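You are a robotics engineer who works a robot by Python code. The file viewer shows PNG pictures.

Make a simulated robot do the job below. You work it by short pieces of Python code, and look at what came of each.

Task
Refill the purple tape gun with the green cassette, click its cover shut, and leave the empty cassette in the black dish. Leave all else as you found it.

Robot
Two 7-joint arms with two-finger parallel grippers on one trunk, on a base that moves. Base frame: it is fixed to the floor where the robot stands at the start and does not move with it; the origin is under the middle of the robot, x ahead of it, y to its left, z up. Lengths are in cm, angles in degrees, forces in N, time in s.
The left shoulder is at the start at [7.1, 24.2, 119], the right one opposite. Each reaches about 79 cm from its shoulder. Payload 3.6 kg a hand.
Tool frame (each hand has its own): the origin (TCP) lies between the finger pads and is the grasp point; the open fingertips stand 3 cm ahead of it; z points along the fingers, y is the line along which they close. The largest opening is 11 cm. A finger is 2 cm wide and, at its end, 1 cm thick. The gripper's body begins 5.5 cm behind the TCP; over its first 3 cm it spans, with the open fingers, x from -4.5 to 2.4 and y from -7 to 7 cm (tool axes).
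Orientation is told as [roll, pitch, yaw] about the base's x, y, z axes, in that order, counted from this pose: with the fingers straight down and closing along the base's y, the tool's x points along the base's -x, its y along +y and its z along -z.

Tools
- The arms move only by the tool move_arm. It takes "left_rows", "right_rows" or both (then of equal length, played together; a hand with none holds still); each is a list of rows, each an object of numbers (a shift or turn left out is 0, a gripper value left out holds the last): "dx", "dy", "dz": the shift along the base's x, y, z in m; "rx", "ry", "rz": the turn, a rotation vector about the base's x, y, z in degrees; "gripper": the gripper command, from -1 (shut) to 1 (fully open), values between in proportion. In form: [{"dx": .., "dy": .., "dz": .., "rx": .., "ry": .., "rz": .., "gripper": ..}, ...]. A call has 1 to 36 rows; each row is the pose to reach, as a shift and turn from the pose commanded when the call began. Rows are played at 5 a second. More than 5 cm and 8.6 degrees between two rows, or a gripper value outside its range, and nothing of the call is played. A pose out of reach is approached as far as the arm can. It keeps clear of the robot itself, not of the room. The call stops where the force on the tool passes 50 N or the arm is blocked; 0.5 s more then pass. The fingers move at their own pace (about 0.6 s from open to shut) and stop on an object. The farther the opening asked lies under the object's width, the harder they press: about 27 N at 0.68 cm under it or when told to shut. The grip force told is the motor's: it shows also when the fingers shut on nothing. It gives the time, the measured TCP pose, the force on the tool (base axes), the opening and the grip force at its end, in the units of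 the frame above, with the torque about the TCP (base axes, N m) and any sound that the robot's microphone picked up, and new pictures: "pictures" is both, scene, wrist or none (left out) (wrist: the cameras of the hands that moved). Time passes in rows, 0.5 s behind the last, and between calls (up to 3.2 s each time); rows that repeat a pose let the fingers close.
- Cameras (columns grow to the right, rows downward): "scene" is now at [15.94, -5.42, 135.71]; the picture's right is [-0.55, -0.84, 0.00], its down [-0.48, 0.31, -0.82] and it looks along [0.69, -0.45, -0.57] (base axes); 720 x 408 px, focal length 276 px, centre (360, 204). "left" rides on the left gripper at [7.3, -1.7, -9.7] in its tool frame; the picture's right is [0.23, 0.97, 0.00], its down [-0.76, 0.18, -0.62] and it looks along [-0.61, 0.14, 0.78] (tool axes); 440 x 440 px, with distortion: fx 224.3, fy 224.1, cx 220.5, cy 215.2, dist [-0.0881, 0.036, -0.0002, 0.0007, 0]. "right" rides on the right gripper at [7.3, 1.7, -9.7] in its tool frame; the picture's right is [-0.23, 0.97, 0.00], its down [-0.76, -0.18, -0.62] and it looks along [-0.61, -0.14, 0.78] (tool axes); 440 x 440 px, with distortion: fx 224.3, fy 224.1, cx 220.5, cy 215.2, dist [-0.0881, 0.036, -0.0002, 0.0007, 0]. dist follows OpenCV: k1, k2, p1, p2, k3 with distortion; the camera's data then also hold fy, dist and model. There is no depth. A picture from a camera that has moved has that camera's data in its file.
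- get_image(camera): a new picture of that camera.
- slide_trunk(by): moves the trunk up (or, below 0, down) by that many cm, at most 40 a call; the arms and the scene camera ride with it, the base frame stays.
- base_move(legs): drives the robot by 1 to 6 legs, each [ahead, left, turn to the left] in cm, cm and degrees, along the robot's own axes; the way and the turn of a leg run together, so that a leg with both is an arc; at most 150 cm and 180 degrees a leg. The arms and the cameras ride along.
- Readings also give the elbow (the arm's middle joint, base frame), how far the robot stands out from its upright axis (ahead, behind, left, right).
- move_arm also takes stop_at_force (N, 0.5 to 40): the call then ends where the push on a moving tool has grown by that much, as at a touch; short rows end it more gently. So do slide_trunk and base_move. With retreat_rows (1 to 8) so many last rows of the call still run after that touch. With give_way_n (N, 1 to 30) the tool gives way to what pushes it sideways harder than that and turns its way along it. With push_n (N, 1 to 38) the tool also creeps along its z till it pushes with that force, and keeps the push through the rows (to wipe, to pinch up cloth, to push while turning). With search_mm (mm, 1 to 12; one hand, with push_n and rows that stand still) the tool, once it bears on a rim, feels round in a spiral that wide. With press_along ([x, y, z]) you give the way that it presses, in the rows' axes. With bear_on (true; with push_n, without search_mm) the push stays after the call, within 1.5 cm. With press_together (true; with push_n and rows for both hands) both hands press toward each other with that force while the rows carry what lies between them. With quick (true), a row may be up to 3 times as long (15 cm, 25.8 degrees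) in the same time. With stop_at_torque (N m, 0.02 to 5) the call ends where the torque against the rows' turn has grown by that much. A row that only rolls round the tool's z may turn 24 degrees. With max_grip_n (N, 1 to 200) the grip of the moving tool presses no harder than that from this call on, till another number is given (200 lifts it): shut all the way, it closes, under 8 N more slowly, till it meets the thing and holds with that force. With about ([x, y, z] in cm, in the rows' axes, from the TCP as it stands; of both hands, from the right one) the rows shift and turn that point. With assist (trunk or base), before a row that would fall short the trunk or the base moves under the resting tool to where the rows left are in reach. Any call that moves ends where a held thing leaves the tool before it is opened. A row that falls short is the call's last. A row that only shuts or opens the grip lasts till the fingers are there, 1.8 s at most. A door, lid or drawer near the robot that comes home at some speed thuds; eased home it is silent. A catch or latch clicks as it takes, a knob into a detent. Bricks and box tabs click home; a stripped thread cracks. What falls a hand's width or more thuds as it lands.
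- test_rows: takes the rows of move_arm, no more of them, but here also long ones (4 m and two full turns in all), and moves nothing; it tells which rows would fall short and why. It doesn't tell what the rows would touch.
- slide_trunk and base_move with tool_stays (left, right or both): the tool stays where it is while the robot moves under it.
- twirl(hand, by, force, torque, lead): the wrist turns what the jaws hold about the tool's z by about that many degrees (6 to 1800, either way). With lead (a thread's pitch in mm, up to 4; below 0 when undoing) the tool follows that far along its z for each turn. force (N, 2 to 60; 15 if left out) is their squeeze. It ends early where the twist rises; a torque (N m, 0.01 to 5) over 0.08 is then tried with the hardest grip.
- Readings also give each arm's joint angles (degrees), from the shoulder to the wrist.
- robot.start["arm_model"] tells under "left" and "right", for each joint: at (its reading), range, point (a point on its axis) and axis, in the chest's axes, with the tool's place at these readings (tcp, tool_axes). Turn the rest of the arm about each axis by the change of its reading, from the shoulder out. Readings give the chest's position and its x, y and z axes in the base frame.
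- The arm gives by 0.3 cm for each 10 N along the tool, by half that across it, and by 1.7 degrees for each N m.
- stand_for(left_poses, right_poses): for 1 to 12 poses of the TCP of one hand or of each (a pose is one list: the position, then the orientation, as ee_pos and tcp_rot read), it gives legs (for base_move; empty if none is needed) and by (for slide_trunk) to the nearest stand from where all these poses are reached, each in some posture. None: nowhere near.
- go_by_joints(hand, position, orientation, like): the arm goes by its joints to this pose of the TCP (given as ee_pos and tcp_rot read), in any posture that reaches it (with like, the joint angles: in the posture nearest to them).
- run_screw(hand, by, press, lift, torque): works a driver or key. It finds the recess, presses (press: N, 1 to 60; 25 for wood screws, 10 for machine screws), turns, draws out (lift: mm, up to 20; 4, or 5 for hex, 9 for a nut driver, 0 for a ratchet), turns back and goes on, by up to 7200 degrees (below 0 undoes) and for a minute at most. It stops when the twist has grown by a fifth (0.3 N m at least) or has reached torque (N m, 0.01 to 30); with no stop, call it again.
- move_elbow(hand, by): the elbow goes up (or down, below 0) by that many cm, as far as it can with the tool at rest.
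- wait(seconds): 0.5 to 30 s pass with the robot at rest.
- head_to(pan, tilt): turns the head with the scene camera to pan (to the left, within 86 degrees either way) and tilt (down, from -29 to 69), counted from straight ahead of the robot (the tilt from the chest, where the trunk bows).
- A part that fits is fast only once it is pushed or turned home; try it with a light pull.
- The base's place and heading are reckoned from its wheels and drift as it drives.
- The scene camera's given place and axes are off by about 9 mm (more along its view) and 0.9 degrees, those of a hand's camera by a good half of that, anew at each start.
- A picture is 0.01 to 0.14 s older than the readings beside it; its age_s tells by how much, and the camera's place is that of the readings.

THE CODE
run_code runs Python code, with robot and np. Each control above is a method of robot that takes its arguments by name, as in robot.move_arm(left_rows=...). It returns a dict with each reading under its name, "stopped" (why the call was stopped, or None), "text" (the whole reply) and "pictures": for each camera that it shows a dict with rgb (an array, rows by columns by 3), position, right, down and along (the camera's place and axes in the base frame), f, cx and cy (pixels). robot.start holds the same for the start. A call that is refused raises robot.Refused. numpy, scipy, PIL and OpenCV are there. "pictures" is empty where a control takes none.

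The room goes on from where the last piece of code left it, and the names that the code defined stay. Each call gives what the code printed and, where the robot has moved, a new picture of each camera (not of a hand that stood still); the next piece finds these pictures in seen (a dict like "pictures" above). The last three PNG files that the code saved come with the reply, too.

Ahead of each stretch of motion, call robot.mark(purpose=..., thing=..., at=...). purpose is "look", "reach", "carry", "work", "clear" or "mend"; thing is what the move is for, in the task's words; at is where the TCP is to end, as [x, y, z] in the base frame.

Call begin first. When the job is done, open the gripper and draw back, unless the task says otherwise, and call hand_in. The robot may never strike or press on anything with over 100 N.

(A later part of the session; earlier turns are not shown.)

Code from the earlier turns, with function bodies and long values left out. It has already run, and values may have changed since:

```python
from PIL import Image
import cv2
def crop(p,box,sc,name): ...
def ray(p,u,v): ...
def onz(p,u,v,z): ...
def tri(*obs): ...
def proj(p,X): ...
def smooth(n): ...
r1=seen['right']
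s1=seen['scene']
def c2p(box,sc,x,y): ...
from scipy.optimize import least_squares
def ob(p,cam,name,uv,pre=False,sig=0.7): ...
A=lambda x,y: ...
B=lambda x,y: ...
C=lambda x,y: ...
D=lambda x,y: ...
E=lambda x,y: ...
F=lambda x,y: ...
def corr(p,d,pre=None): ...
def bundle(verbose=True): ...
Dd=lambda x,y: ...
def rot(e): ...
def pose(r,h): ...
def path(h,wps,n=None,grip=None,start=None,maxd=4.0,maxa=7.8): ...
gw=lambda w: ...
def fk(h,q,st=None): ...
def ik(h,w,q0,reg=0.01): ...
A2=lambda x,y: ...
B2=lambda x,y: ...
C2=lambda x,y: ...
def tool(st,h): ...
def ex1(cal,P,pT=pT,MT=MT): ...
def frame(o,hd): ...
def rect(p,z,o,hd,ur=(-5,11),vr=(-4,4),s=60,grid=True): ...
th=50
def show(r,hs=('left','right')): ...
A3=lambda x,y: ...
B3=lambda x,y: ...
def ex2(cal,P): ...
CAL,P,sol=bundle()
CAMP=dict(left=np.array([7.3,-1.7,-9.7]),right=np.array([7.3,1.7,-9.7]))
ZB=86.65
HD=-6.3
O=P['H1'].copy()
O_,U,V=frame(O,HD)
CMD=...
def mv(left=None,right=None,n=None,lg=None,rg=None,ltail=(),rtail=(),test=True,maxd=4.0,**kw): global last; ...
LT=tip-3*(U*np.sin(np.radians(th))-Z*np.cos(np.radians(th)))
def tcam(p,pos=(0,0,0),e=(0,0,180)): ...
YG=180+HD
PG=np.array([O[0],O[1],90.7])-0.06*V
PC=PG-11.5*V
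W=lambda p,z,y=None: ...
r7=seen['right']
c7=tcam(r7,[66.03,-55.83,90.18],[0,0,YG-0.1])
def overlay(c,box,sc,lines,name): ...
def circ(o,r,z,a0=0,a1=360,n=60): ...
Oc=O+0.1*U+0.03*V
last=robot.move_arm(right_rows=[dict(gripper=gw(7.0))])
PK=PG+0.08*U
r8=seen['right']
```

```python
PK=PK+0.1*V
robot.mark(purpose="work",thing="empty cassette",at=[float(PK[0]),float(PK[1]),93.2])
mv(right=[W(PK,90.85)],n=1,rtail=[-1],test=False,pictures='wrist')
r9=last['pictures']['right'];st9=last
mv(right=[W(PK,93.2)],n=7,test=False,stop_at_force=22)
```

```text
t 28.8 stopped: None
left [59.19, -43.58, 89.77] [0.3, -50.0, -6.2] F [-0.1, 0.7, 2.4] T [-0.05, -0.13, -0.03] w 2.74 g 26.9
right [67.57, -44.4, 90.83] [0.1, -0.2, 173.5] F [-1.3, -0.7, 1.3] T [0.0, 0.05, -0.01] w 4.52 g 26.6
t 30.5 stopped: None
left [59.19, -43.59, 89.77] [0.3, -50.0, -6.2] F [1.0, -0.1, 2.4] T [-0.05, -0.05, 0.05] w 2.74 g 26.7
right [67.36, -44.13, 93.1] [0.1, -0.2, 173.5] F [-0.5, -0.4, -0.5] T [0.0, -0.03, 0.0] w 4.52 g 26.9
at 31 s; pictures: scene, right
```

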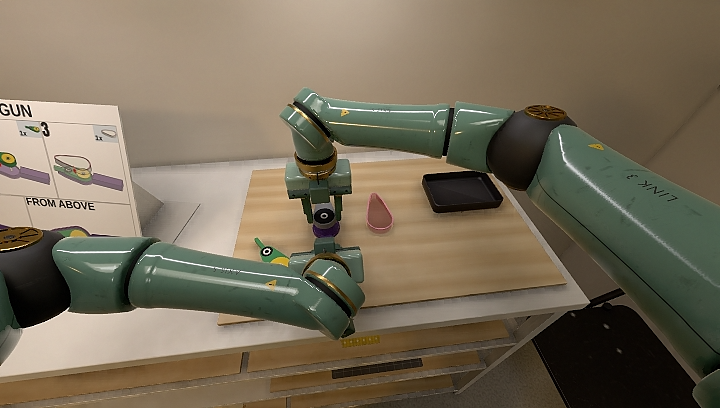

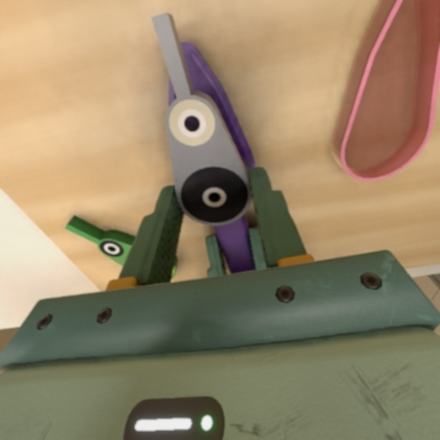

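```python
r10=seen['right'];s10=seen['scene']
Image.fromarray(np.vstack([rect(tcam(p),-2.08,(0,0),0,s=70) for p in(r9,r10)])).save('a.png')
sc1=corr(s1,CAL['scene']);rc1=corr(r1,CAL['right'])
bl=onz(sc1,*Dd(245,530),ZB);br=onz(sc1,*Dd(890,475),ZB);print(bl,br)
for z in(88.8,89.1):
    cs=np.array([onz(sc1,*Dd(*xy),z) for xy in[(122,148),(735,95),(945,400),(262,462)]]);print(cs,cs.mean(0))
DC=cs.mean(0)
Image.fromarray(np.hstack([rect(c,89.0,DC,HD,(-9,9),(-11,11),30) for c in(sc1,rc1)])).save('b.png')
```

```text
[ 66.34 -68.89  86.65] [ 64.44 -84.12  86.65]
[[ 77.14 -69.99  88.8 ]
 [ 75.48 -85.92  88.8 ]
 [ 64.62 -84.74  88.8 ]
 [ 66.43 -68.87  88.8 ]] [ 70.92 -77.38  88.8 ]
[[ 76.82 -69.81  89.1 ]
 [ 75.17 -85.63  89.1 ]
 [ 64.38 -84.46  89.1 ]
 [ 66.19 -68.69  89.1 ]] [ 70.64 -77.15  89.1 ]
at 31 s; pictures: a.png, b.png
```

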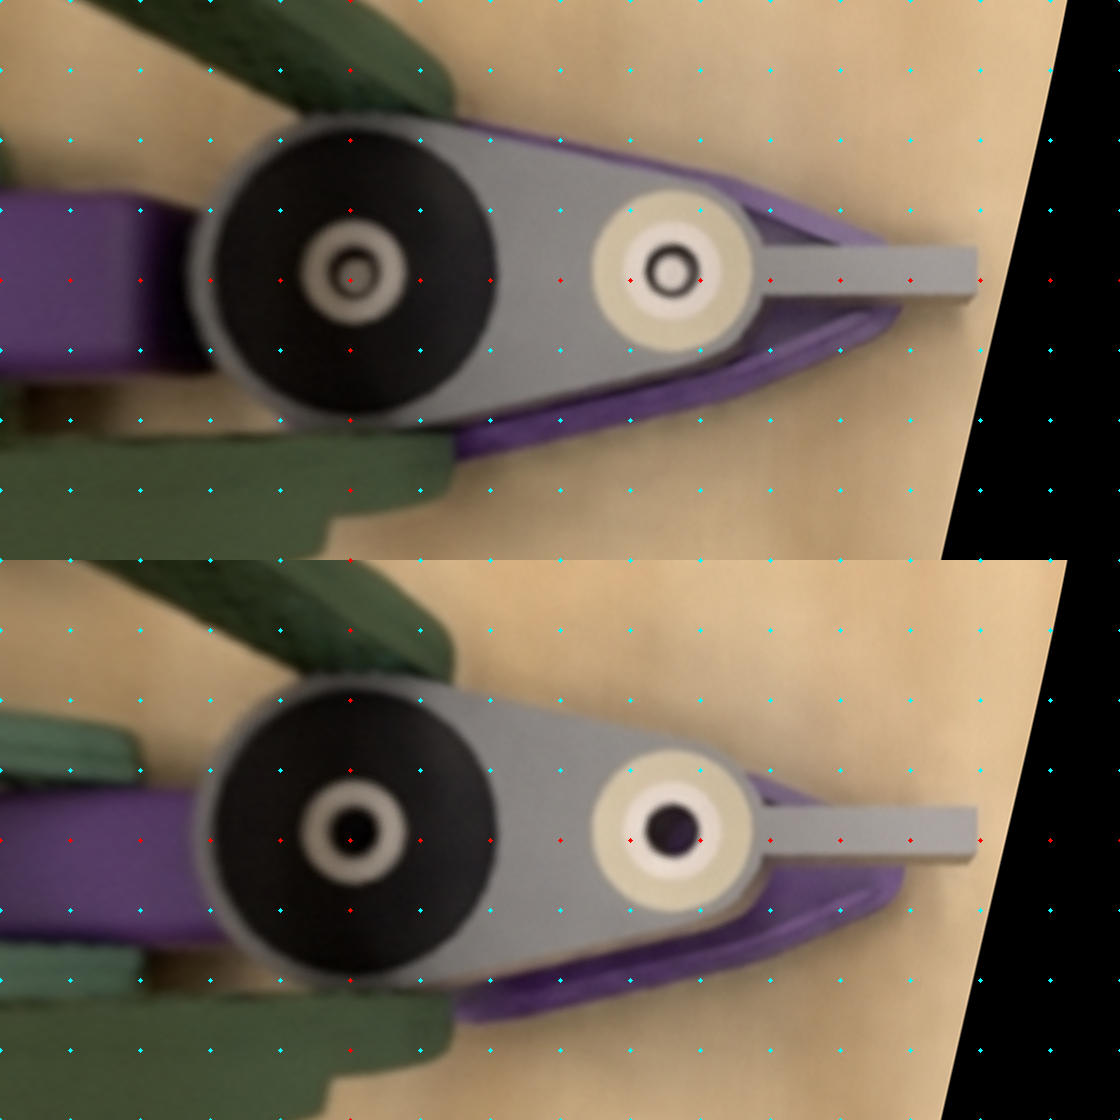

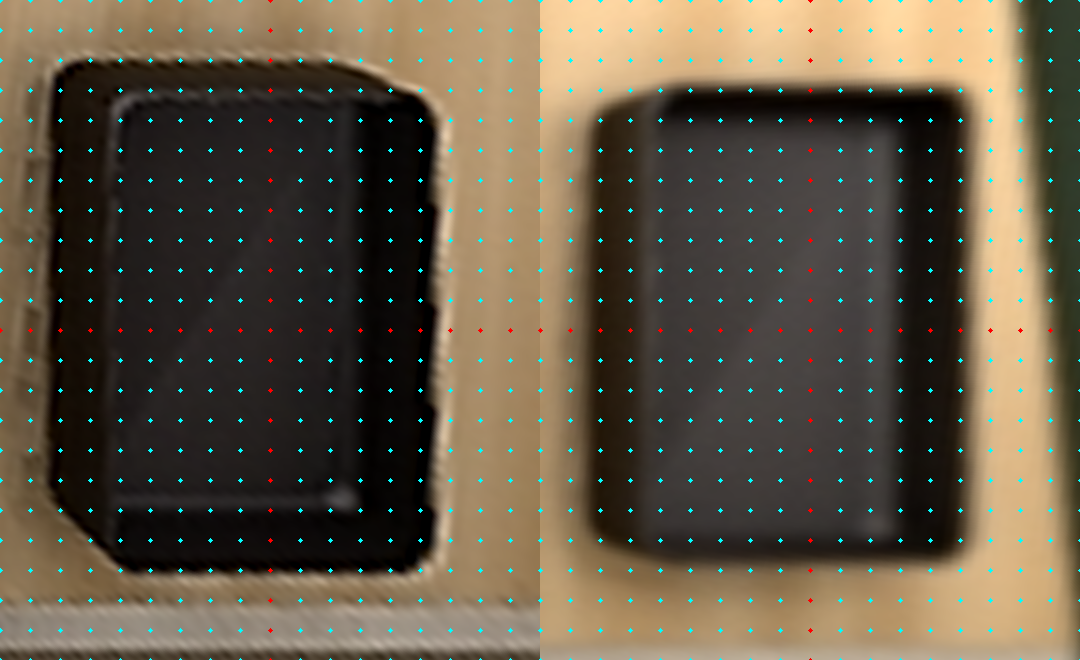

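```python
PD=DC+3.3*V
SH=-3.0*U-1.4*V
robot.mark(purpose="carry",thing="empty cassette",at=[float(PD[0]),float(PD[1]),90.6])
if mv(left=[[*(LT+SH),0,-th,HD]],right=[W(PK-4*V,95.6,YG-10),W((PK+PD)/2,97,YG-48),W(PD+1.5*V,95.3,YG-86),W(PD,93.6,YG-90),W(PD,91.6,YG-90)],n=18):
    mv(right=[W(PD,90.2,YG-90)],n=7,test=False,stop_at_force=3)
```

```text
t 34.6 stopped: None
left [55.91, -44.46, 89.79] [0.3, -50.0, -6.3] F [1.0, 0.0, 3.6] T [0.0, 0.12, -0.01] w 2.74 g 26.9
right [71.0, -73.75, 91.49] [-0.2, 0.3, 83.9] F [-0.6, 0.0, -0.4] T [0.02, 0.01, 0.03] w 4.52 g 27.0
t 36.4 stopped: stopped in row 7 (right hand): the force on the tool changed by as much as was asked; the commanded pose now lies on the row's line, as far along as the tool got
left [55.9, -44.45, 89.79] [0.3, -50.0, -6.3] F [0.2, -0.1, 1.6] T [-0.02, 0.02, 0.01] w 2.74 g 27.3
right [71.01, -73.75, 90.87] [-0.2, 0.3, 83.9] F [0.7, -0.2, -0.7] T [0.0, 0.02, 0.0] w 4.52 g 26.6
  > stopped in row 7 (right hand): the force on the tool changed by as much as was asked; the commanded pose now lies on the row's line, as far along as the tool got
at 36 s; pictures: scene, right, left
```

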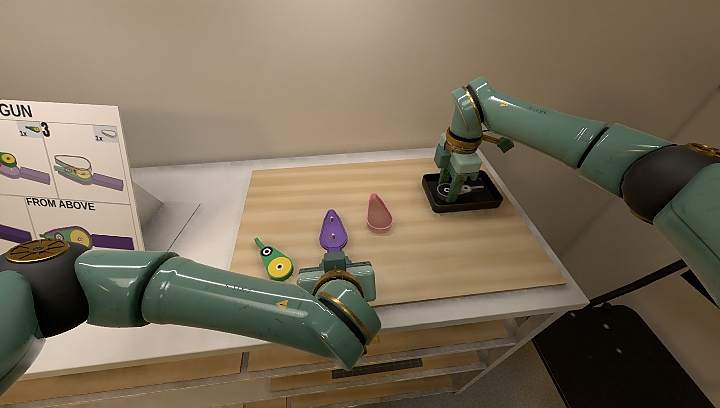

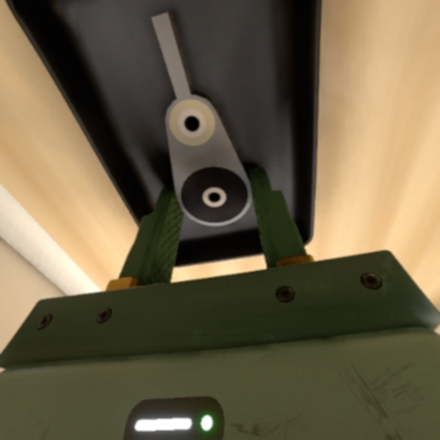

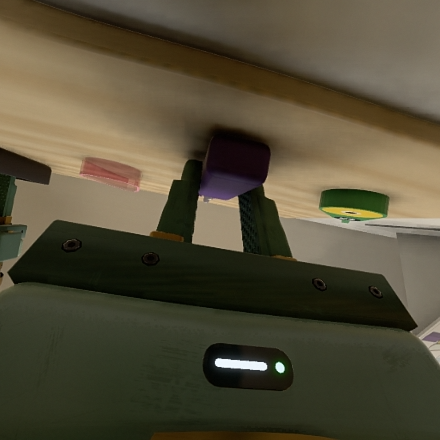

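```python
s11=seen['scene'];l11=seen['left']
CMD['right']=(np.array([PD[0],PD[1],90.9]),CMD['right'][1])
robot.mark(purpose="clear",thing="empty cassette",at=[float(PD[0]),float(PD[1]),90.9])
last=robot.move_arm(right_rows=[dict(gripper=gw(6.3))])
G=P['G1'].copy();d=P['Gt']-P['G1'];YC=180+np.degrees(np.arctan2(d[1],d[0]));print(YC)
robot.mark(purpose="reach",thing="green cassette",at=[float(G[0]),float(G[1]),92.4])
mv(right=[W(PD,93.8,YG-90),W(PD+3*V,96,YG-80),W([67.5,-53],97.5,YG-20),W(G+[2,-2,0],95.2,YC-6),W(G,92.4,YC)],n=23)
```

```text
209.6035113072086
t 42.1 stopped: None
left [55.9, -44.44, 89.79] [0.3, -50.0, -6.3] F [1.2, 0.0, 2.4] T [-0.02, 0.0, -0.04] w 2.74 g 27.0
right [59.55, -34.6, 92.32] [0.2, -0.1, -150.5] F [-0.6, 0.2, -0.1] T [-0.03, -0.01, -0.01] w 6.32 g 0.0
at 42 s; pictures: scene, right
```

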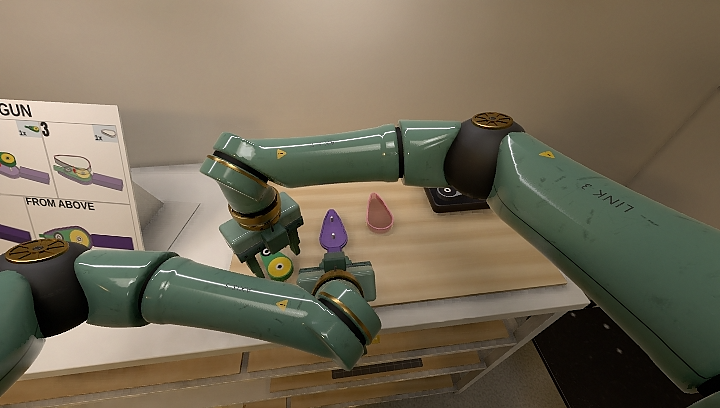

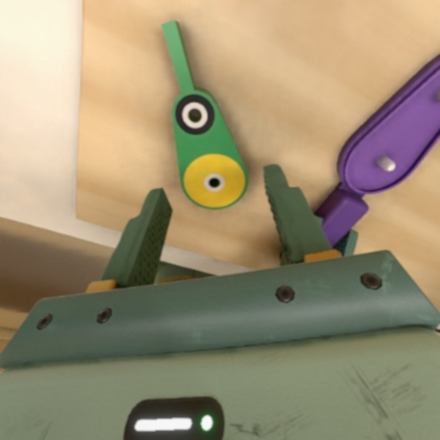

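```python
r12=seen['right'];st12=last
from scipy.ndimage import map_coordinates,gaussian_filter
def fitcirc(c,z,c0,r0_,o=(0,0),hd=0,w=0.2,ang=(0,360)):
    s=60;ur=(c0[0]-r0_-1,c0[0]+r0_+1);vr=(c0[1]-r0_-1,c0[1]+r0_+1)
    im=gaussian_filter(rect(c,z,o,hd,ur,vr,s,False).astype(float),(1.5,1.5,0))
    cc=np.array(c0,float);rr_=r0_
    for it in range(4):
        pts=[]
        for a in np.radians(np.linspace(*ang,72,endpoint=False)):
            rs=np.linspace(rr_-w,rr_+w,61);u=cc[0]+rs*np.cos(a);v=cc[1]+rs*np.sin(a)
            pr=np.stack([map_coordinates(im[...,k],[(vr[1]-v)*s,(u-ur[0])*s],order=1) for k in range(3)],1)
            g=np.linalg.norm(np.gradient(pr,axis=0),axis=1)**4;i=(g*rs).sum()/g.sum()
            pts.append(cc+i*np.array([np.cos(a),np.sin(a)]))
        pts=np.array(pts);so=least_squares(lambda x:np.linalg.norm(pts-x[:2],axis=1)-x[2],[*cc,rr_],loss='soft_l1',f_scale=0.02);cc,rr_=so.x[:2],so.x[2]
    return so.x
np.set_printoptions(precision=3,suppress=True)
print('ref',fitcirc(tcam(r9),-2.08,(0.04,0.12),0.75),fitcirc(tcam(r9),-2.08,(0.04,0.12),2.05,w=.12),fitcirc(tcam(r10),-2.08,(4.6,0.13),0.38))
z=-4.17
print('green',fitcirc(tcam(r12),z,(0,0.1),0.38),fitcirc(tcam(r12),z,(0,0.1),2.05,w=.15),fitcirc(tcam(r12),z,(4.55,0.1),0.38,w=.15))
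Image.fromarray(rect(tcam(r12),z,(0,0),0,s=80)).save('a.png')
crop(r12,(300,40,440,270),5,'b.png')
print(r12['position']-tool(st12,'right')[1]@CAMP['right'])
```

```text
ref [0.049 0.121 0.729] [0.065 0.117 2.041] [4.599 0.138 0.377]
green [-0.113  0.19   0.362] [-0.105  0.185  2.113] [4.489 0.204 0.381]
[ 59.521 -34.523  92.337]
at 42 s; pictures: a.png, b.png
```

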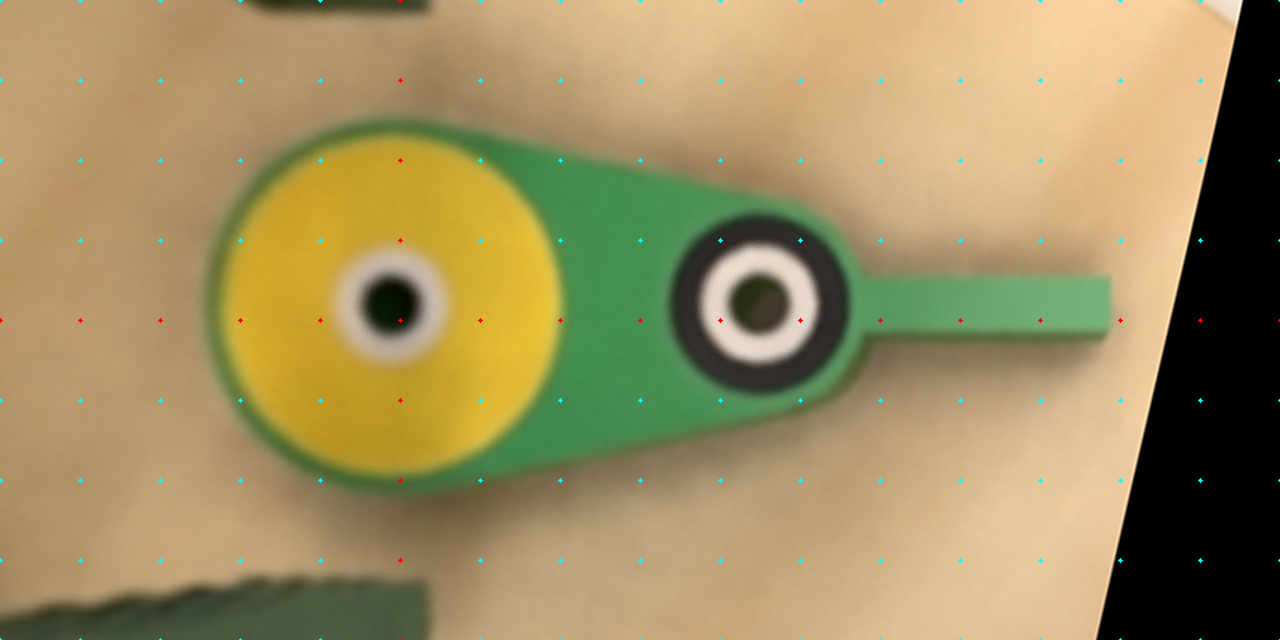

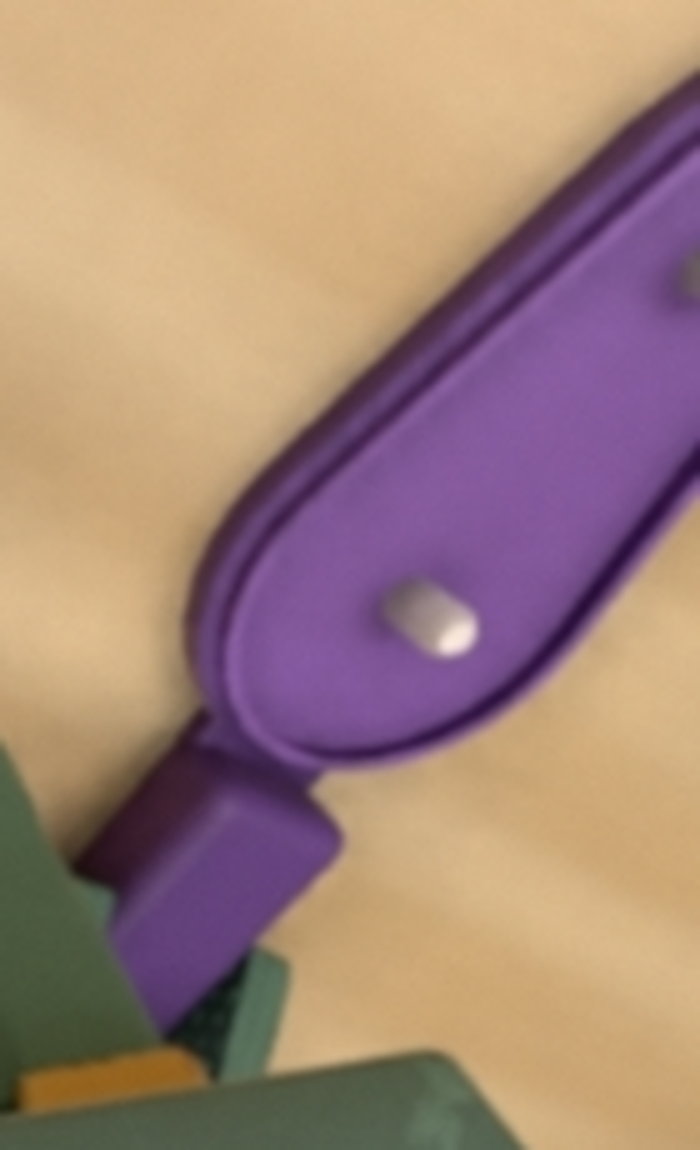

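```python
_,Ug,Vg=frame(G,YC-180)
G2_=G-0.08*Ug+0.05*Vg
robot.mark(purpose="reach",thing="green cassette",at=[float(G2_[0]),float(G2_[1]),90.4])
mv(right=[W(G2_,90.4,YC)],n=3,rtail=[-1],pictures='wrist')
r13=last['pictures']['right'];st13=last
z=-2.08
print('green',fitcirc(tcam(r13),z,(0,0.1),0.38),fitcirc(tcam(r13),z,(0,0.1),2.08,w=.15),fitcirc(tcam(r13),z,(4.55,0.1),0.38,w=.15))
Image.fromarray(rect(tcam(r13),z,(0,0),0,s=80)).save('a.png')
```

```text
t 43.9 stopped: None
left [55.9, -44.44, 89.79] [0.3, -50.0, -6.3] F [-1.0, 0.2, 1.5] T [-0.02, -0.07, -0.01] w 2.74 g 26.6
right [59.47, -34.51, 90.17] [0.1, -0.1, -150.6] F [-0.4, -0.3, 1.3] T [0.04, -0.04, 0.03] w 4.57 g 27.2
green [0.149 0.12  0.364] [0.052 0.141 2.175] [4.726 0.171 0.382]
at 44 s; pictures: scene, right, a.png
```

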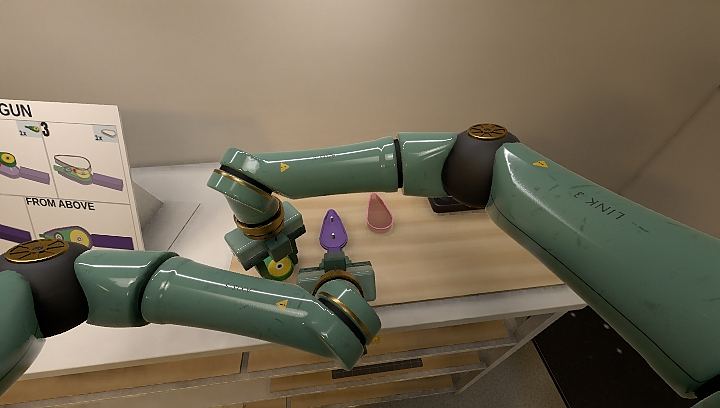

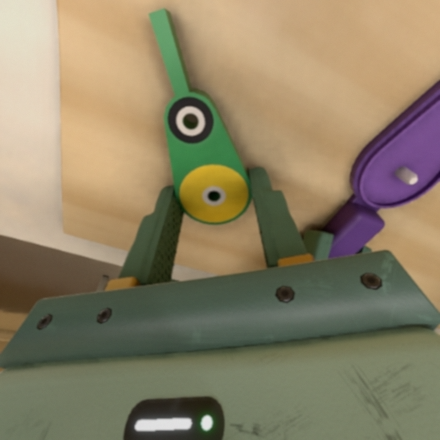

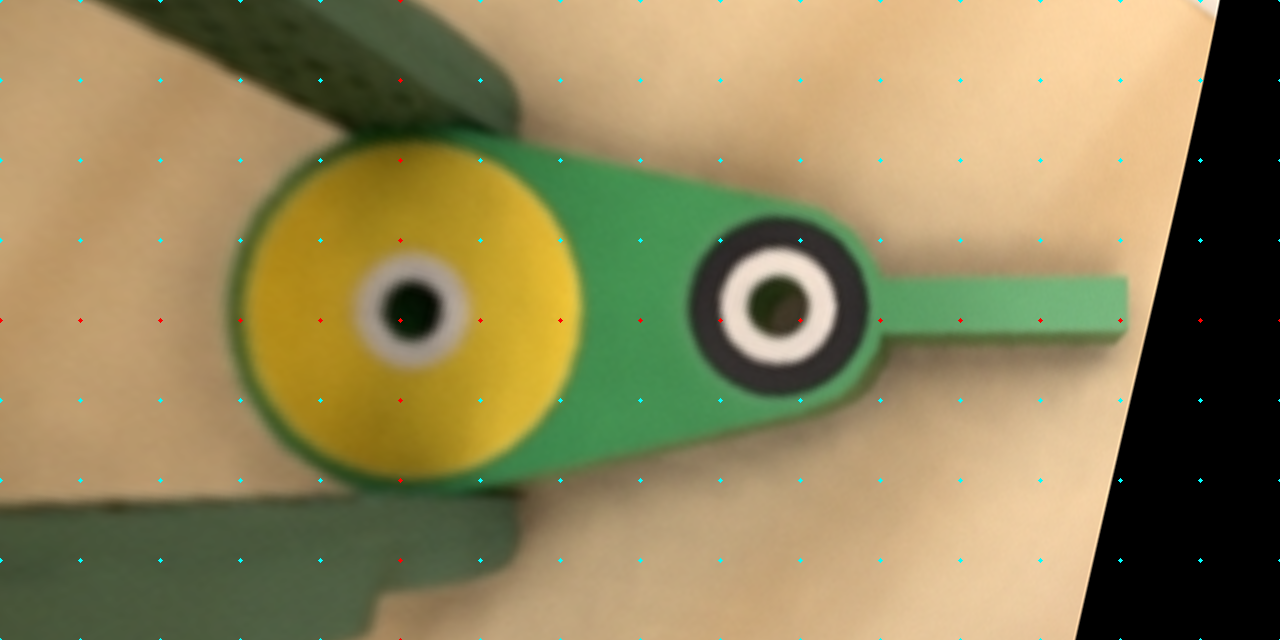

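```python
c13=tcam(r13,[59.43,-34.55,90.24],[0.1,-0.1,YC-0.15]);c12=tcam(r12,[59.52,-34.58,92.3],[0.2,-0.1,YC-0.1])
print('peg',onz(c12,*c2p((300,40),5,457,637),88.6),'expected',PK+SH+0.05*U+0.12*V)
PI=PK+SH-0.13*U;YI=YG-0.42
robot.mark(purpose="carry",thing="green cassette",at=[float(PI[0]),float(PI[1]),93.2])
mv(right=[W(G2_,92.6,YC),W(G2_*0.6+PI*0.4,94.8,YC-14),W(PI,94.0,YI),W(PI,93.2,YI)],n=10)
r14=robot.get_image(camera='right')['pictures']['right'];st14=last
Image.fromarray(np.vstack([rect(tcam(p),-5.9,(0,0),0,ur=(-9,10),s=70) for p in(r10,r14)])).save('a.png')
```

```text
peg [ 64.083 -45.439  88.6  ] expected [ 64.317 -45.317  90.7  ]
t 46.4 stopped: None
left [55.9, -44.44, 89.79] [0.3, -50.0, -6.3] F [0.5, 0.5, 0.7] T [-0.01, -0.05, 0.04] w 2.74 g 26.8
right [64.06, -45.35, 93.12] [0.0, 0.3, 173.2] F [0.1, -0.7, -0.2] T [0.0, -0.02, 0.03] w 4.57 g 27.3
at 46 s; pictures: scene, right, a.png
```

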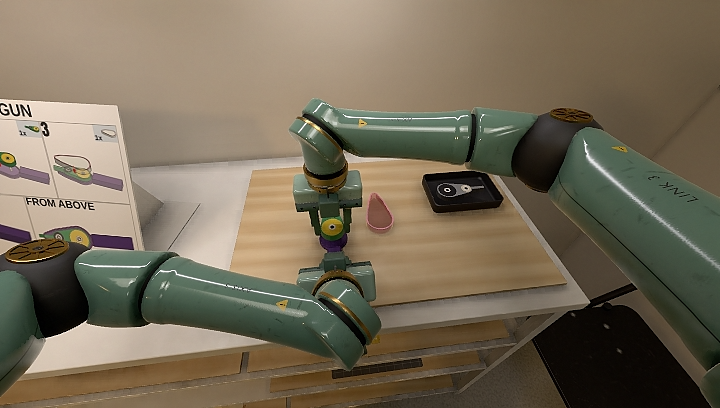

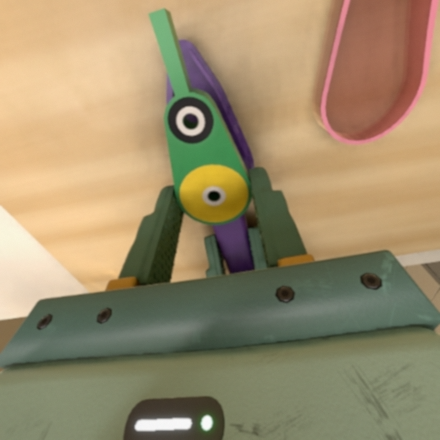

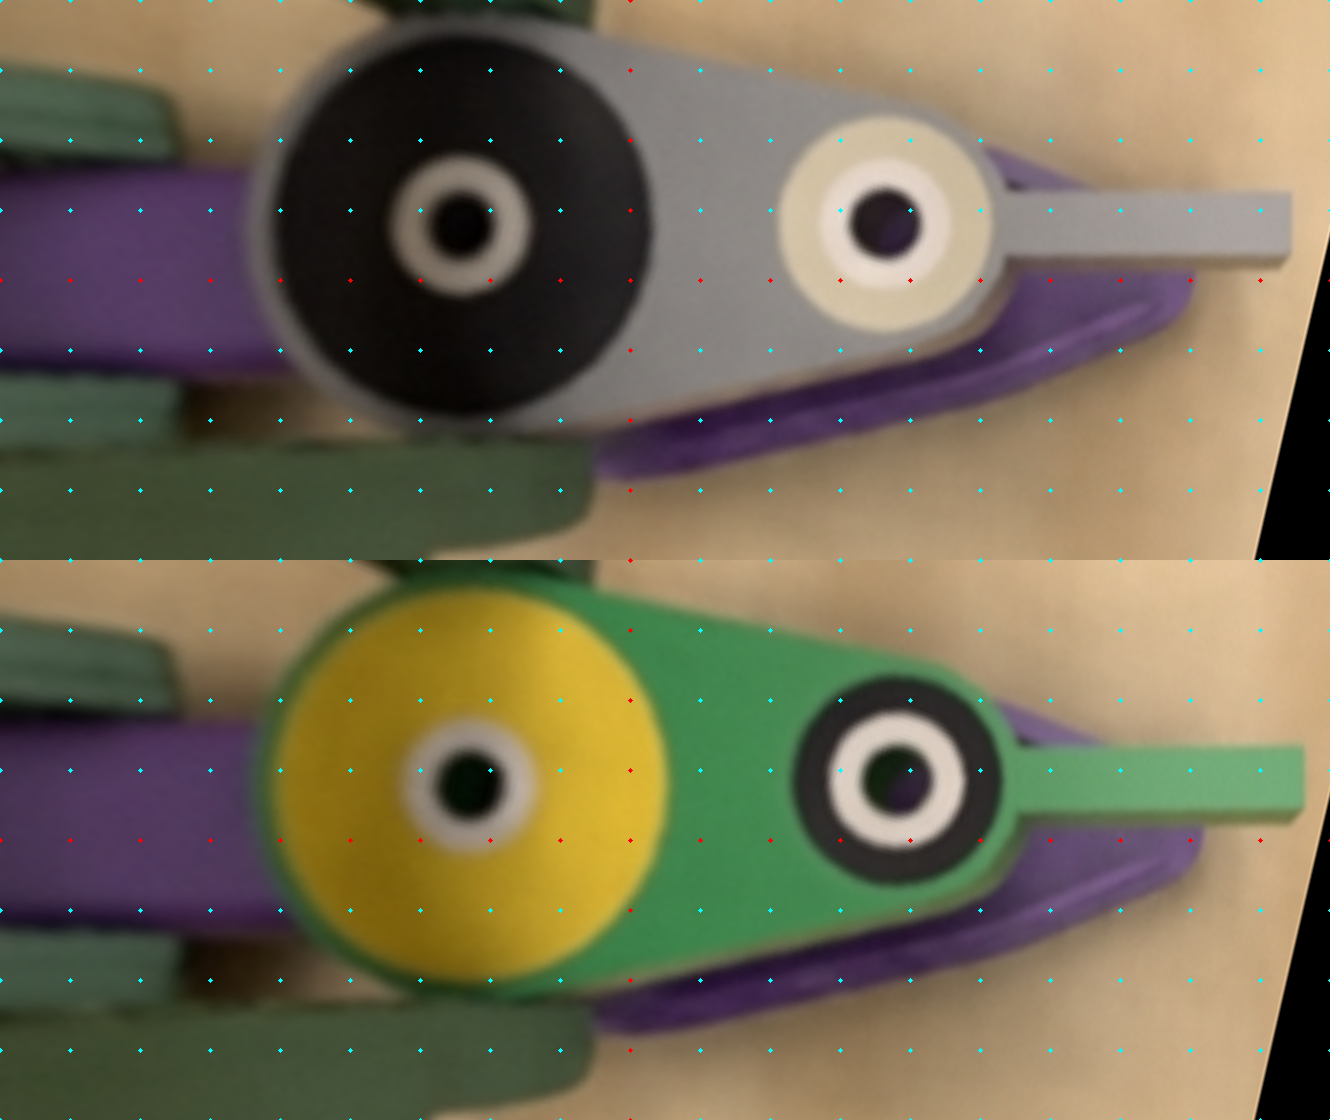

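```python
def edge_v(c,z,u,v0,w=0.3,du=0.25):
    im=rect(c,z,(0,0),0,(u-du,u+du),(v0-w,v0+w),100,False).astype(float).mean(1)
    g=np.linalg.norm(np.gradient(gaussian_filter(im,(2,0)),axis=0),axis=1)**4;vs=v0+w-np.arange(len(g))/100
    return (g*vs).sum()/g.sum()
def edge_u(c,z,u0,v,w=0.3,dv=0.08):
    im=rect(c,z,(0,0),0,(u0-w,u0+w),(v-dv,v+dv),100,False).astype(float).mean(0)
    g=np.linalg.norm(np.gradient(gaussian_filter(im,(2,0)),axis=0),axis=1)**4;us=u0-w+np.arange(len(g))/100
    return (g*us).sum()/g.sum()
def gunedges(c,zp):
    return np.array([edge_v(c,zp,2,-2.45),edge_v(c,zp,4,-2.0),edge_v(c,zp-0.4,6.5,-1.2),edge_v(c,zp,5.9,1.6),edge_u(c,zp,8.0,-0.2),edge_v(c,zp+1.2,-5.2,1.45),edge_v(c,zp+1.2,-5.2,-1.25)])
for n,p,zt,e in(('r9',r9,90.84,(0.1,-0.2)),('r10',r10,93.15,(0.1,-0.2)),('r14',r14,93.12,(0,0.3))):
    print(n,gunedges(tcam(p,(0,0,zt),(*e,180)),87.2))
Image.fromarray(np.vstack([rect(tcam(p,(0,0,zt),(*e,180)),87.2,(0,0),0,ur=(-9,10),vr=(-3.5,3),s=70) for p,zt,e in((r9,90.84,(0.1,-0.2)),(r10,93.15,(0.1,-0.2)),(r14,93.12,(0,0.3)))])).save('a.png')
print(fitcirc(tcam(r14),-2.08,(0.1,0.1),0.38),fitcirc(tcam(r14),-2.08,(4.7,0.1),0.38,w=.15))
l14=robot.get_image(camera='left')['pictures']['left'];crop(l14,(170,160,270,250),10,'b.png')
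```

```text
r9 [-2.439 -1.977 -1.17   1.59   7.92   1.354 -1.248]
r10 [-2.483 -2.012 -1.196  1.593  8.003  1.375 -1.406]
r14 [-2.427 -1.963 -1.174  1.488  8.156  1.413 -1.2  ]
[0.149 0.121 0.363] [4.726 0.173 0.38 ]
at 46 s; pictures: a.png, b.png
```

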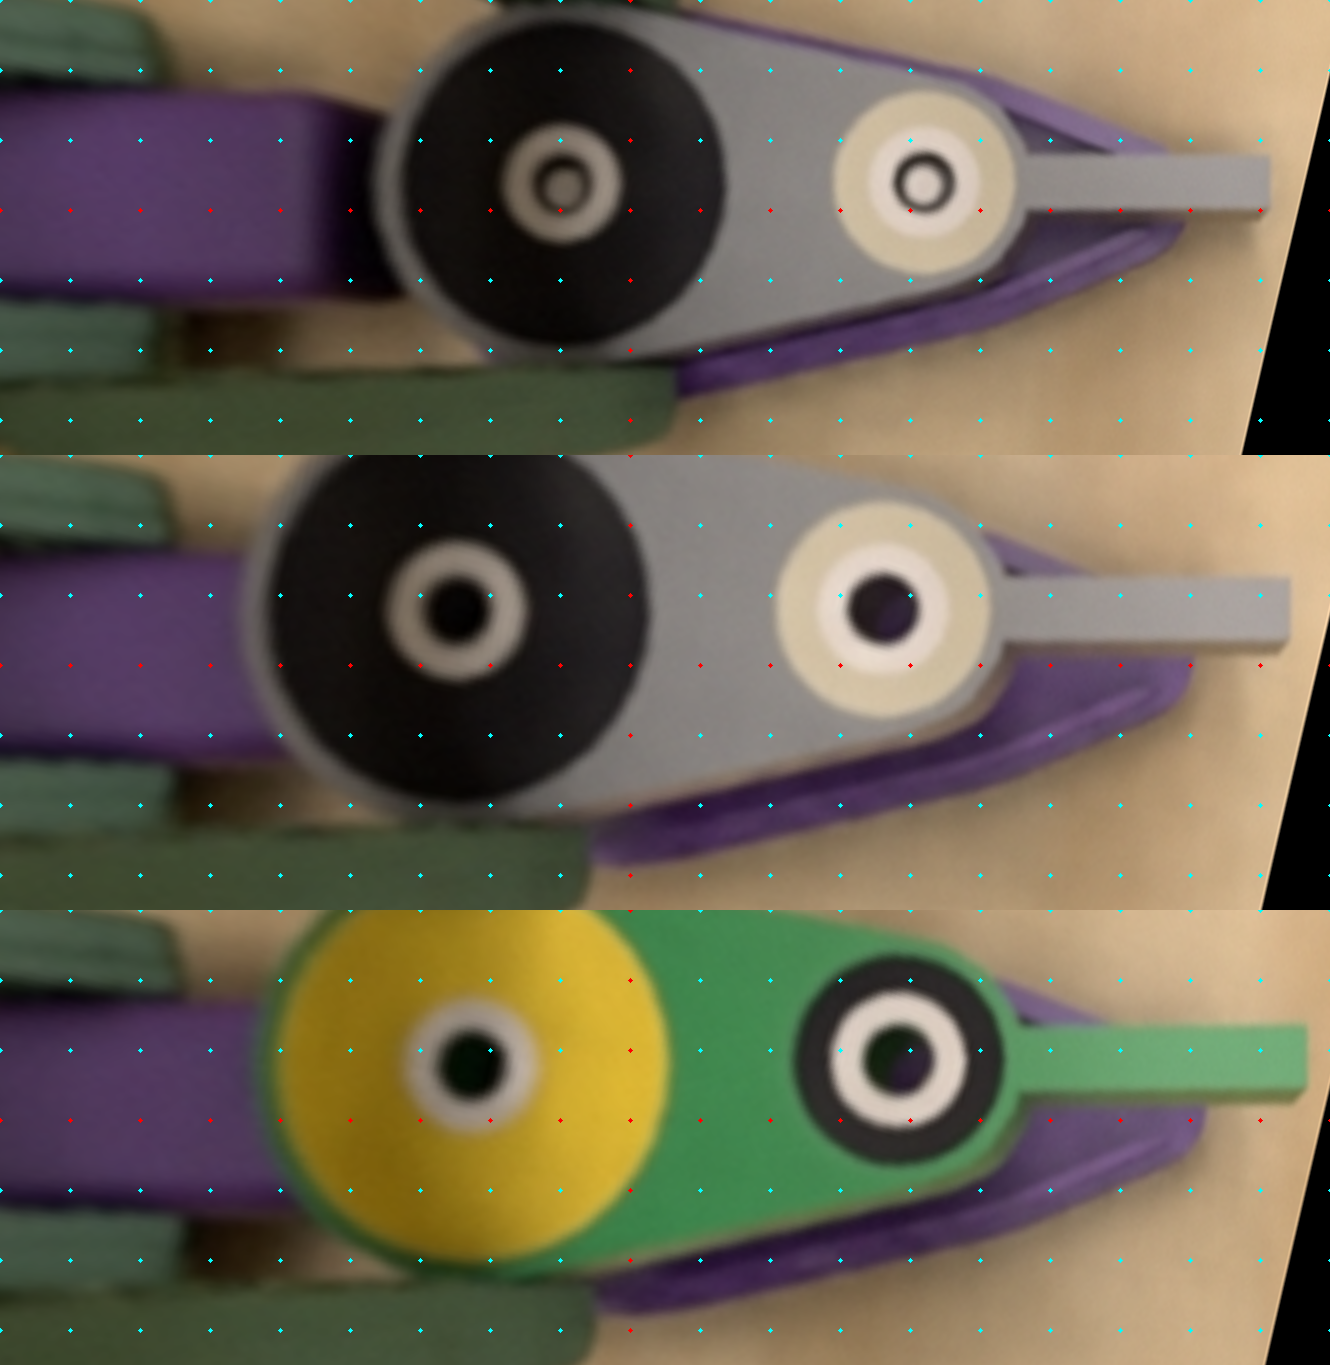

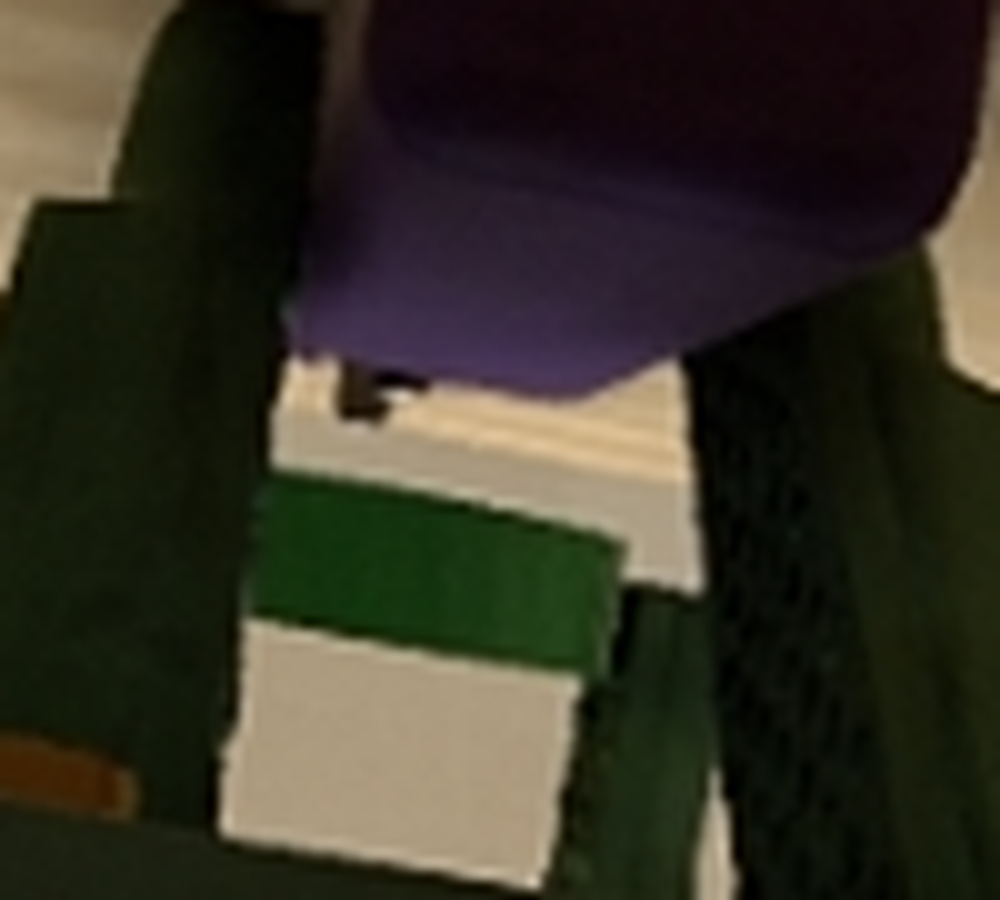

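```python
PI=PI+0.08*U+0.05*V
robot.mark(purpose="carry",thing="green cassette",at=[float(PI[0]),float(PI[1]),90.75])
mv(right=[W(PI,92.7,YI),W(PI,90.4,YI)],n=12,test=False,stop_at_force=5)
r15=robot.get_image(camera='right')['pictures']['right'];st15=last
Image.fromarray(np.vstack([rect(tcam(p),-2.08,(0,0),0,ur=(-6,10),s=70) for p in(r9,r15)])).save('a.png')
```

```text
t 49.2 stopped: stopped in row 11 (right hand): the force on the tool changed by as much as was asked; the commanded pose now lies on the row's line, as far along as the tool got
left [55.92, -44.43, 89.79] [0.3, -50.0, -6.2] F [2.2, 0.6, 1.9] T [-0.03, 0.0, 0.02] w 2.74 g 26.1
right [64.11, -45.26, 90.81] [0.0, 0.2, 173.2] F [-1.2, -0.4, 0.7] T [0.0, 0.08, 0.02] w 4.57 g 27.0
  > stopped in row 11 (right hand): the force on the tool changed by as much as was asked; the commanded pose now lies on the row's line, as far along as the tool got
at 49 s; pictures: scene, right, a.png
```

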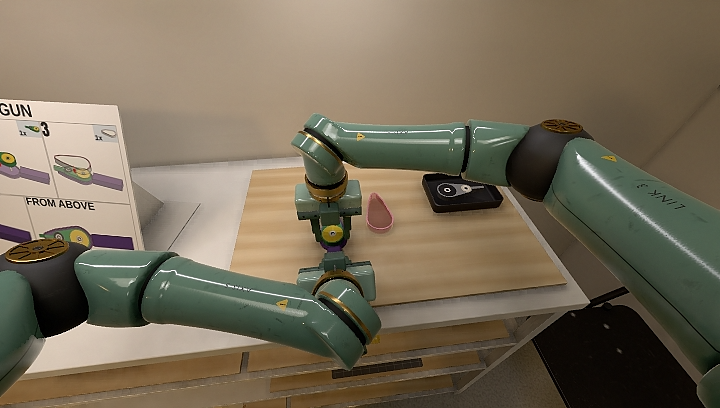

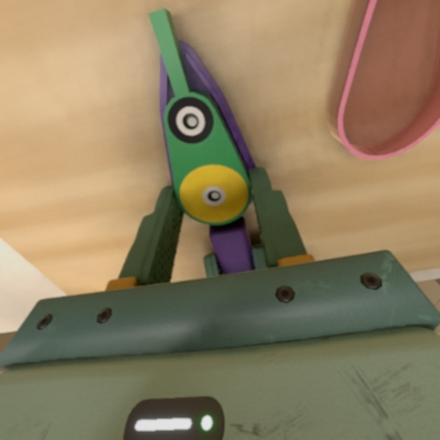

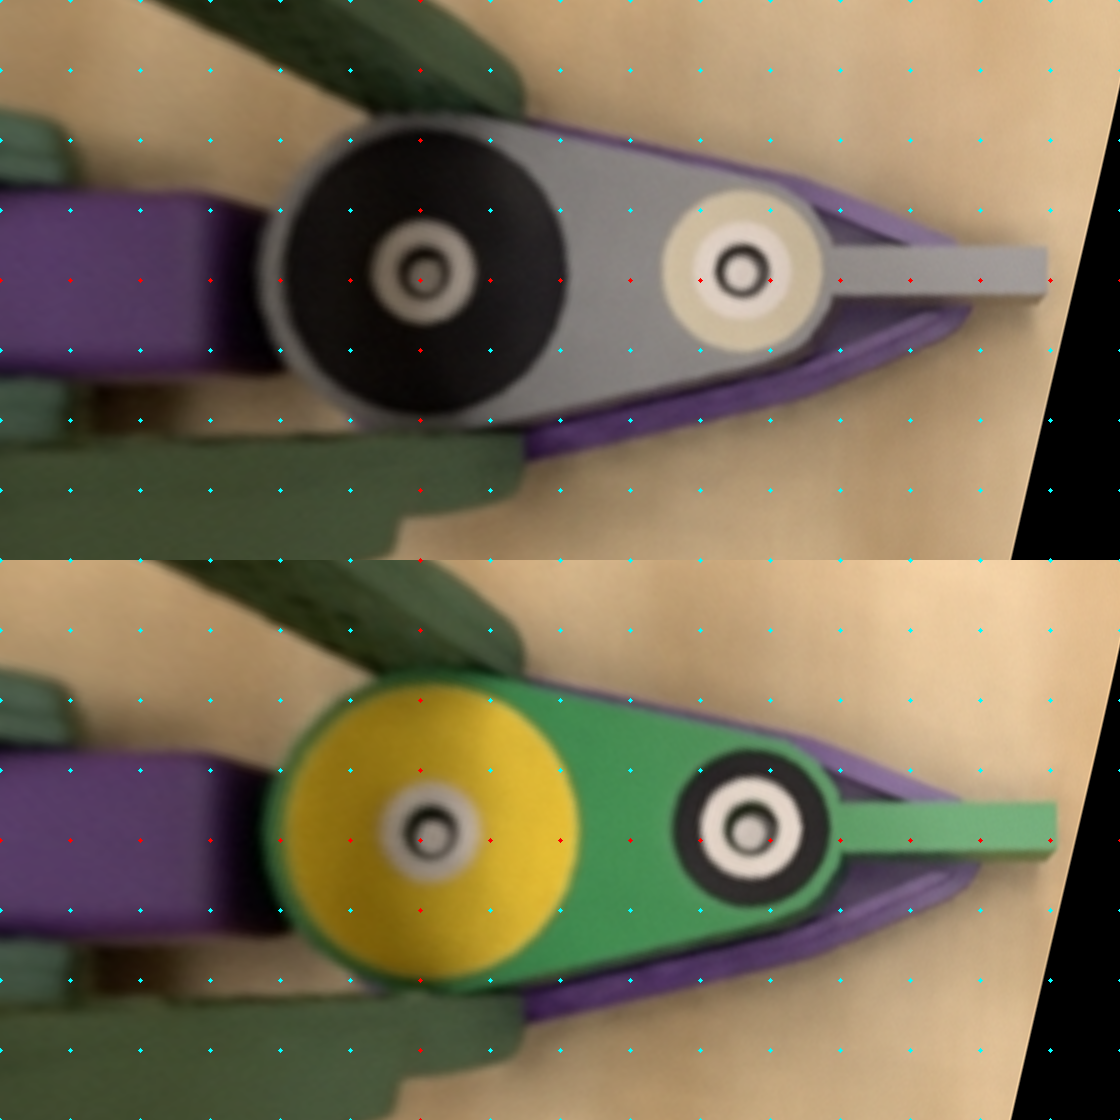

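```python
CMD['right']=(np.array([PI[0],PI[1],90.85]),CMD['right'][1])
robot.mark(purpose="clear",thing="green cassette",at=[float(PI[0]),float(PI[1]),90.85])
last=robot.move_arm(right_rows=[dict(gripper=gw(7.2))],pictures='wrist');r16=last['pictures']['right']
PC2=PC+0.1*U
robot.mark(purpose="reach",thing="cover of the purple tape gun",at=[float(PC2[0]),float(PC2[1]),90.2])
mv(right=[W(PI,92.7,YI),W(PI*0.8+PC2*0.2,93.9),W(PI*0.2+PC2*0.8,93.8),W(PC2,92.4),W(PC2,90.2)],n=11)
r17=robot.get_image(camera='right')['pictures']['right'];st17=last
Image.fromarray(np.vstack([rect(tcam(p),-1.6,(0,0),0,ur=(-6,10),s=70) for p in(r7,r17)])).save('a.png')
def coveredges(c,z=-1.6):
    return np.array([edge_v(c,z,2.5,2.45,.2),edge_v(c,z,2.5,-2.25,.2),edge_v(c,z,6.5,1.3,.2),edge_v(c,z,6.5,-1.05,.2),edge_u(c,z,8.15,0.1,.22),edge_u(c,z,-2.75,0.1,.22)])
print(coveredges(tcam(r7)));print(coveredges(tcam(r17)))
```

```text
t 52.5 stopped: None
left [55.91, -44.44, 89.79] [0.3, -50.0, -6.2] F [-0.2, 0.1, 2.2] T [0.01, -0.07, 0.05] w 2.74 g 26.6
right [66.1, -55.78, 90.05] [0.0, 0.1, 173.8] F [-0.5, -0.6, -0.8] T [0.04, 0.04, -0.01] w 7.17 g 0.0
[ 2.321 -2.369  1.207 -1.012  8.155 -2.614]
[ 2.319 -2.368  1.187 -1.029  8.103 -2.604]
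at 52 s; pictures: scene, right, a.png
```

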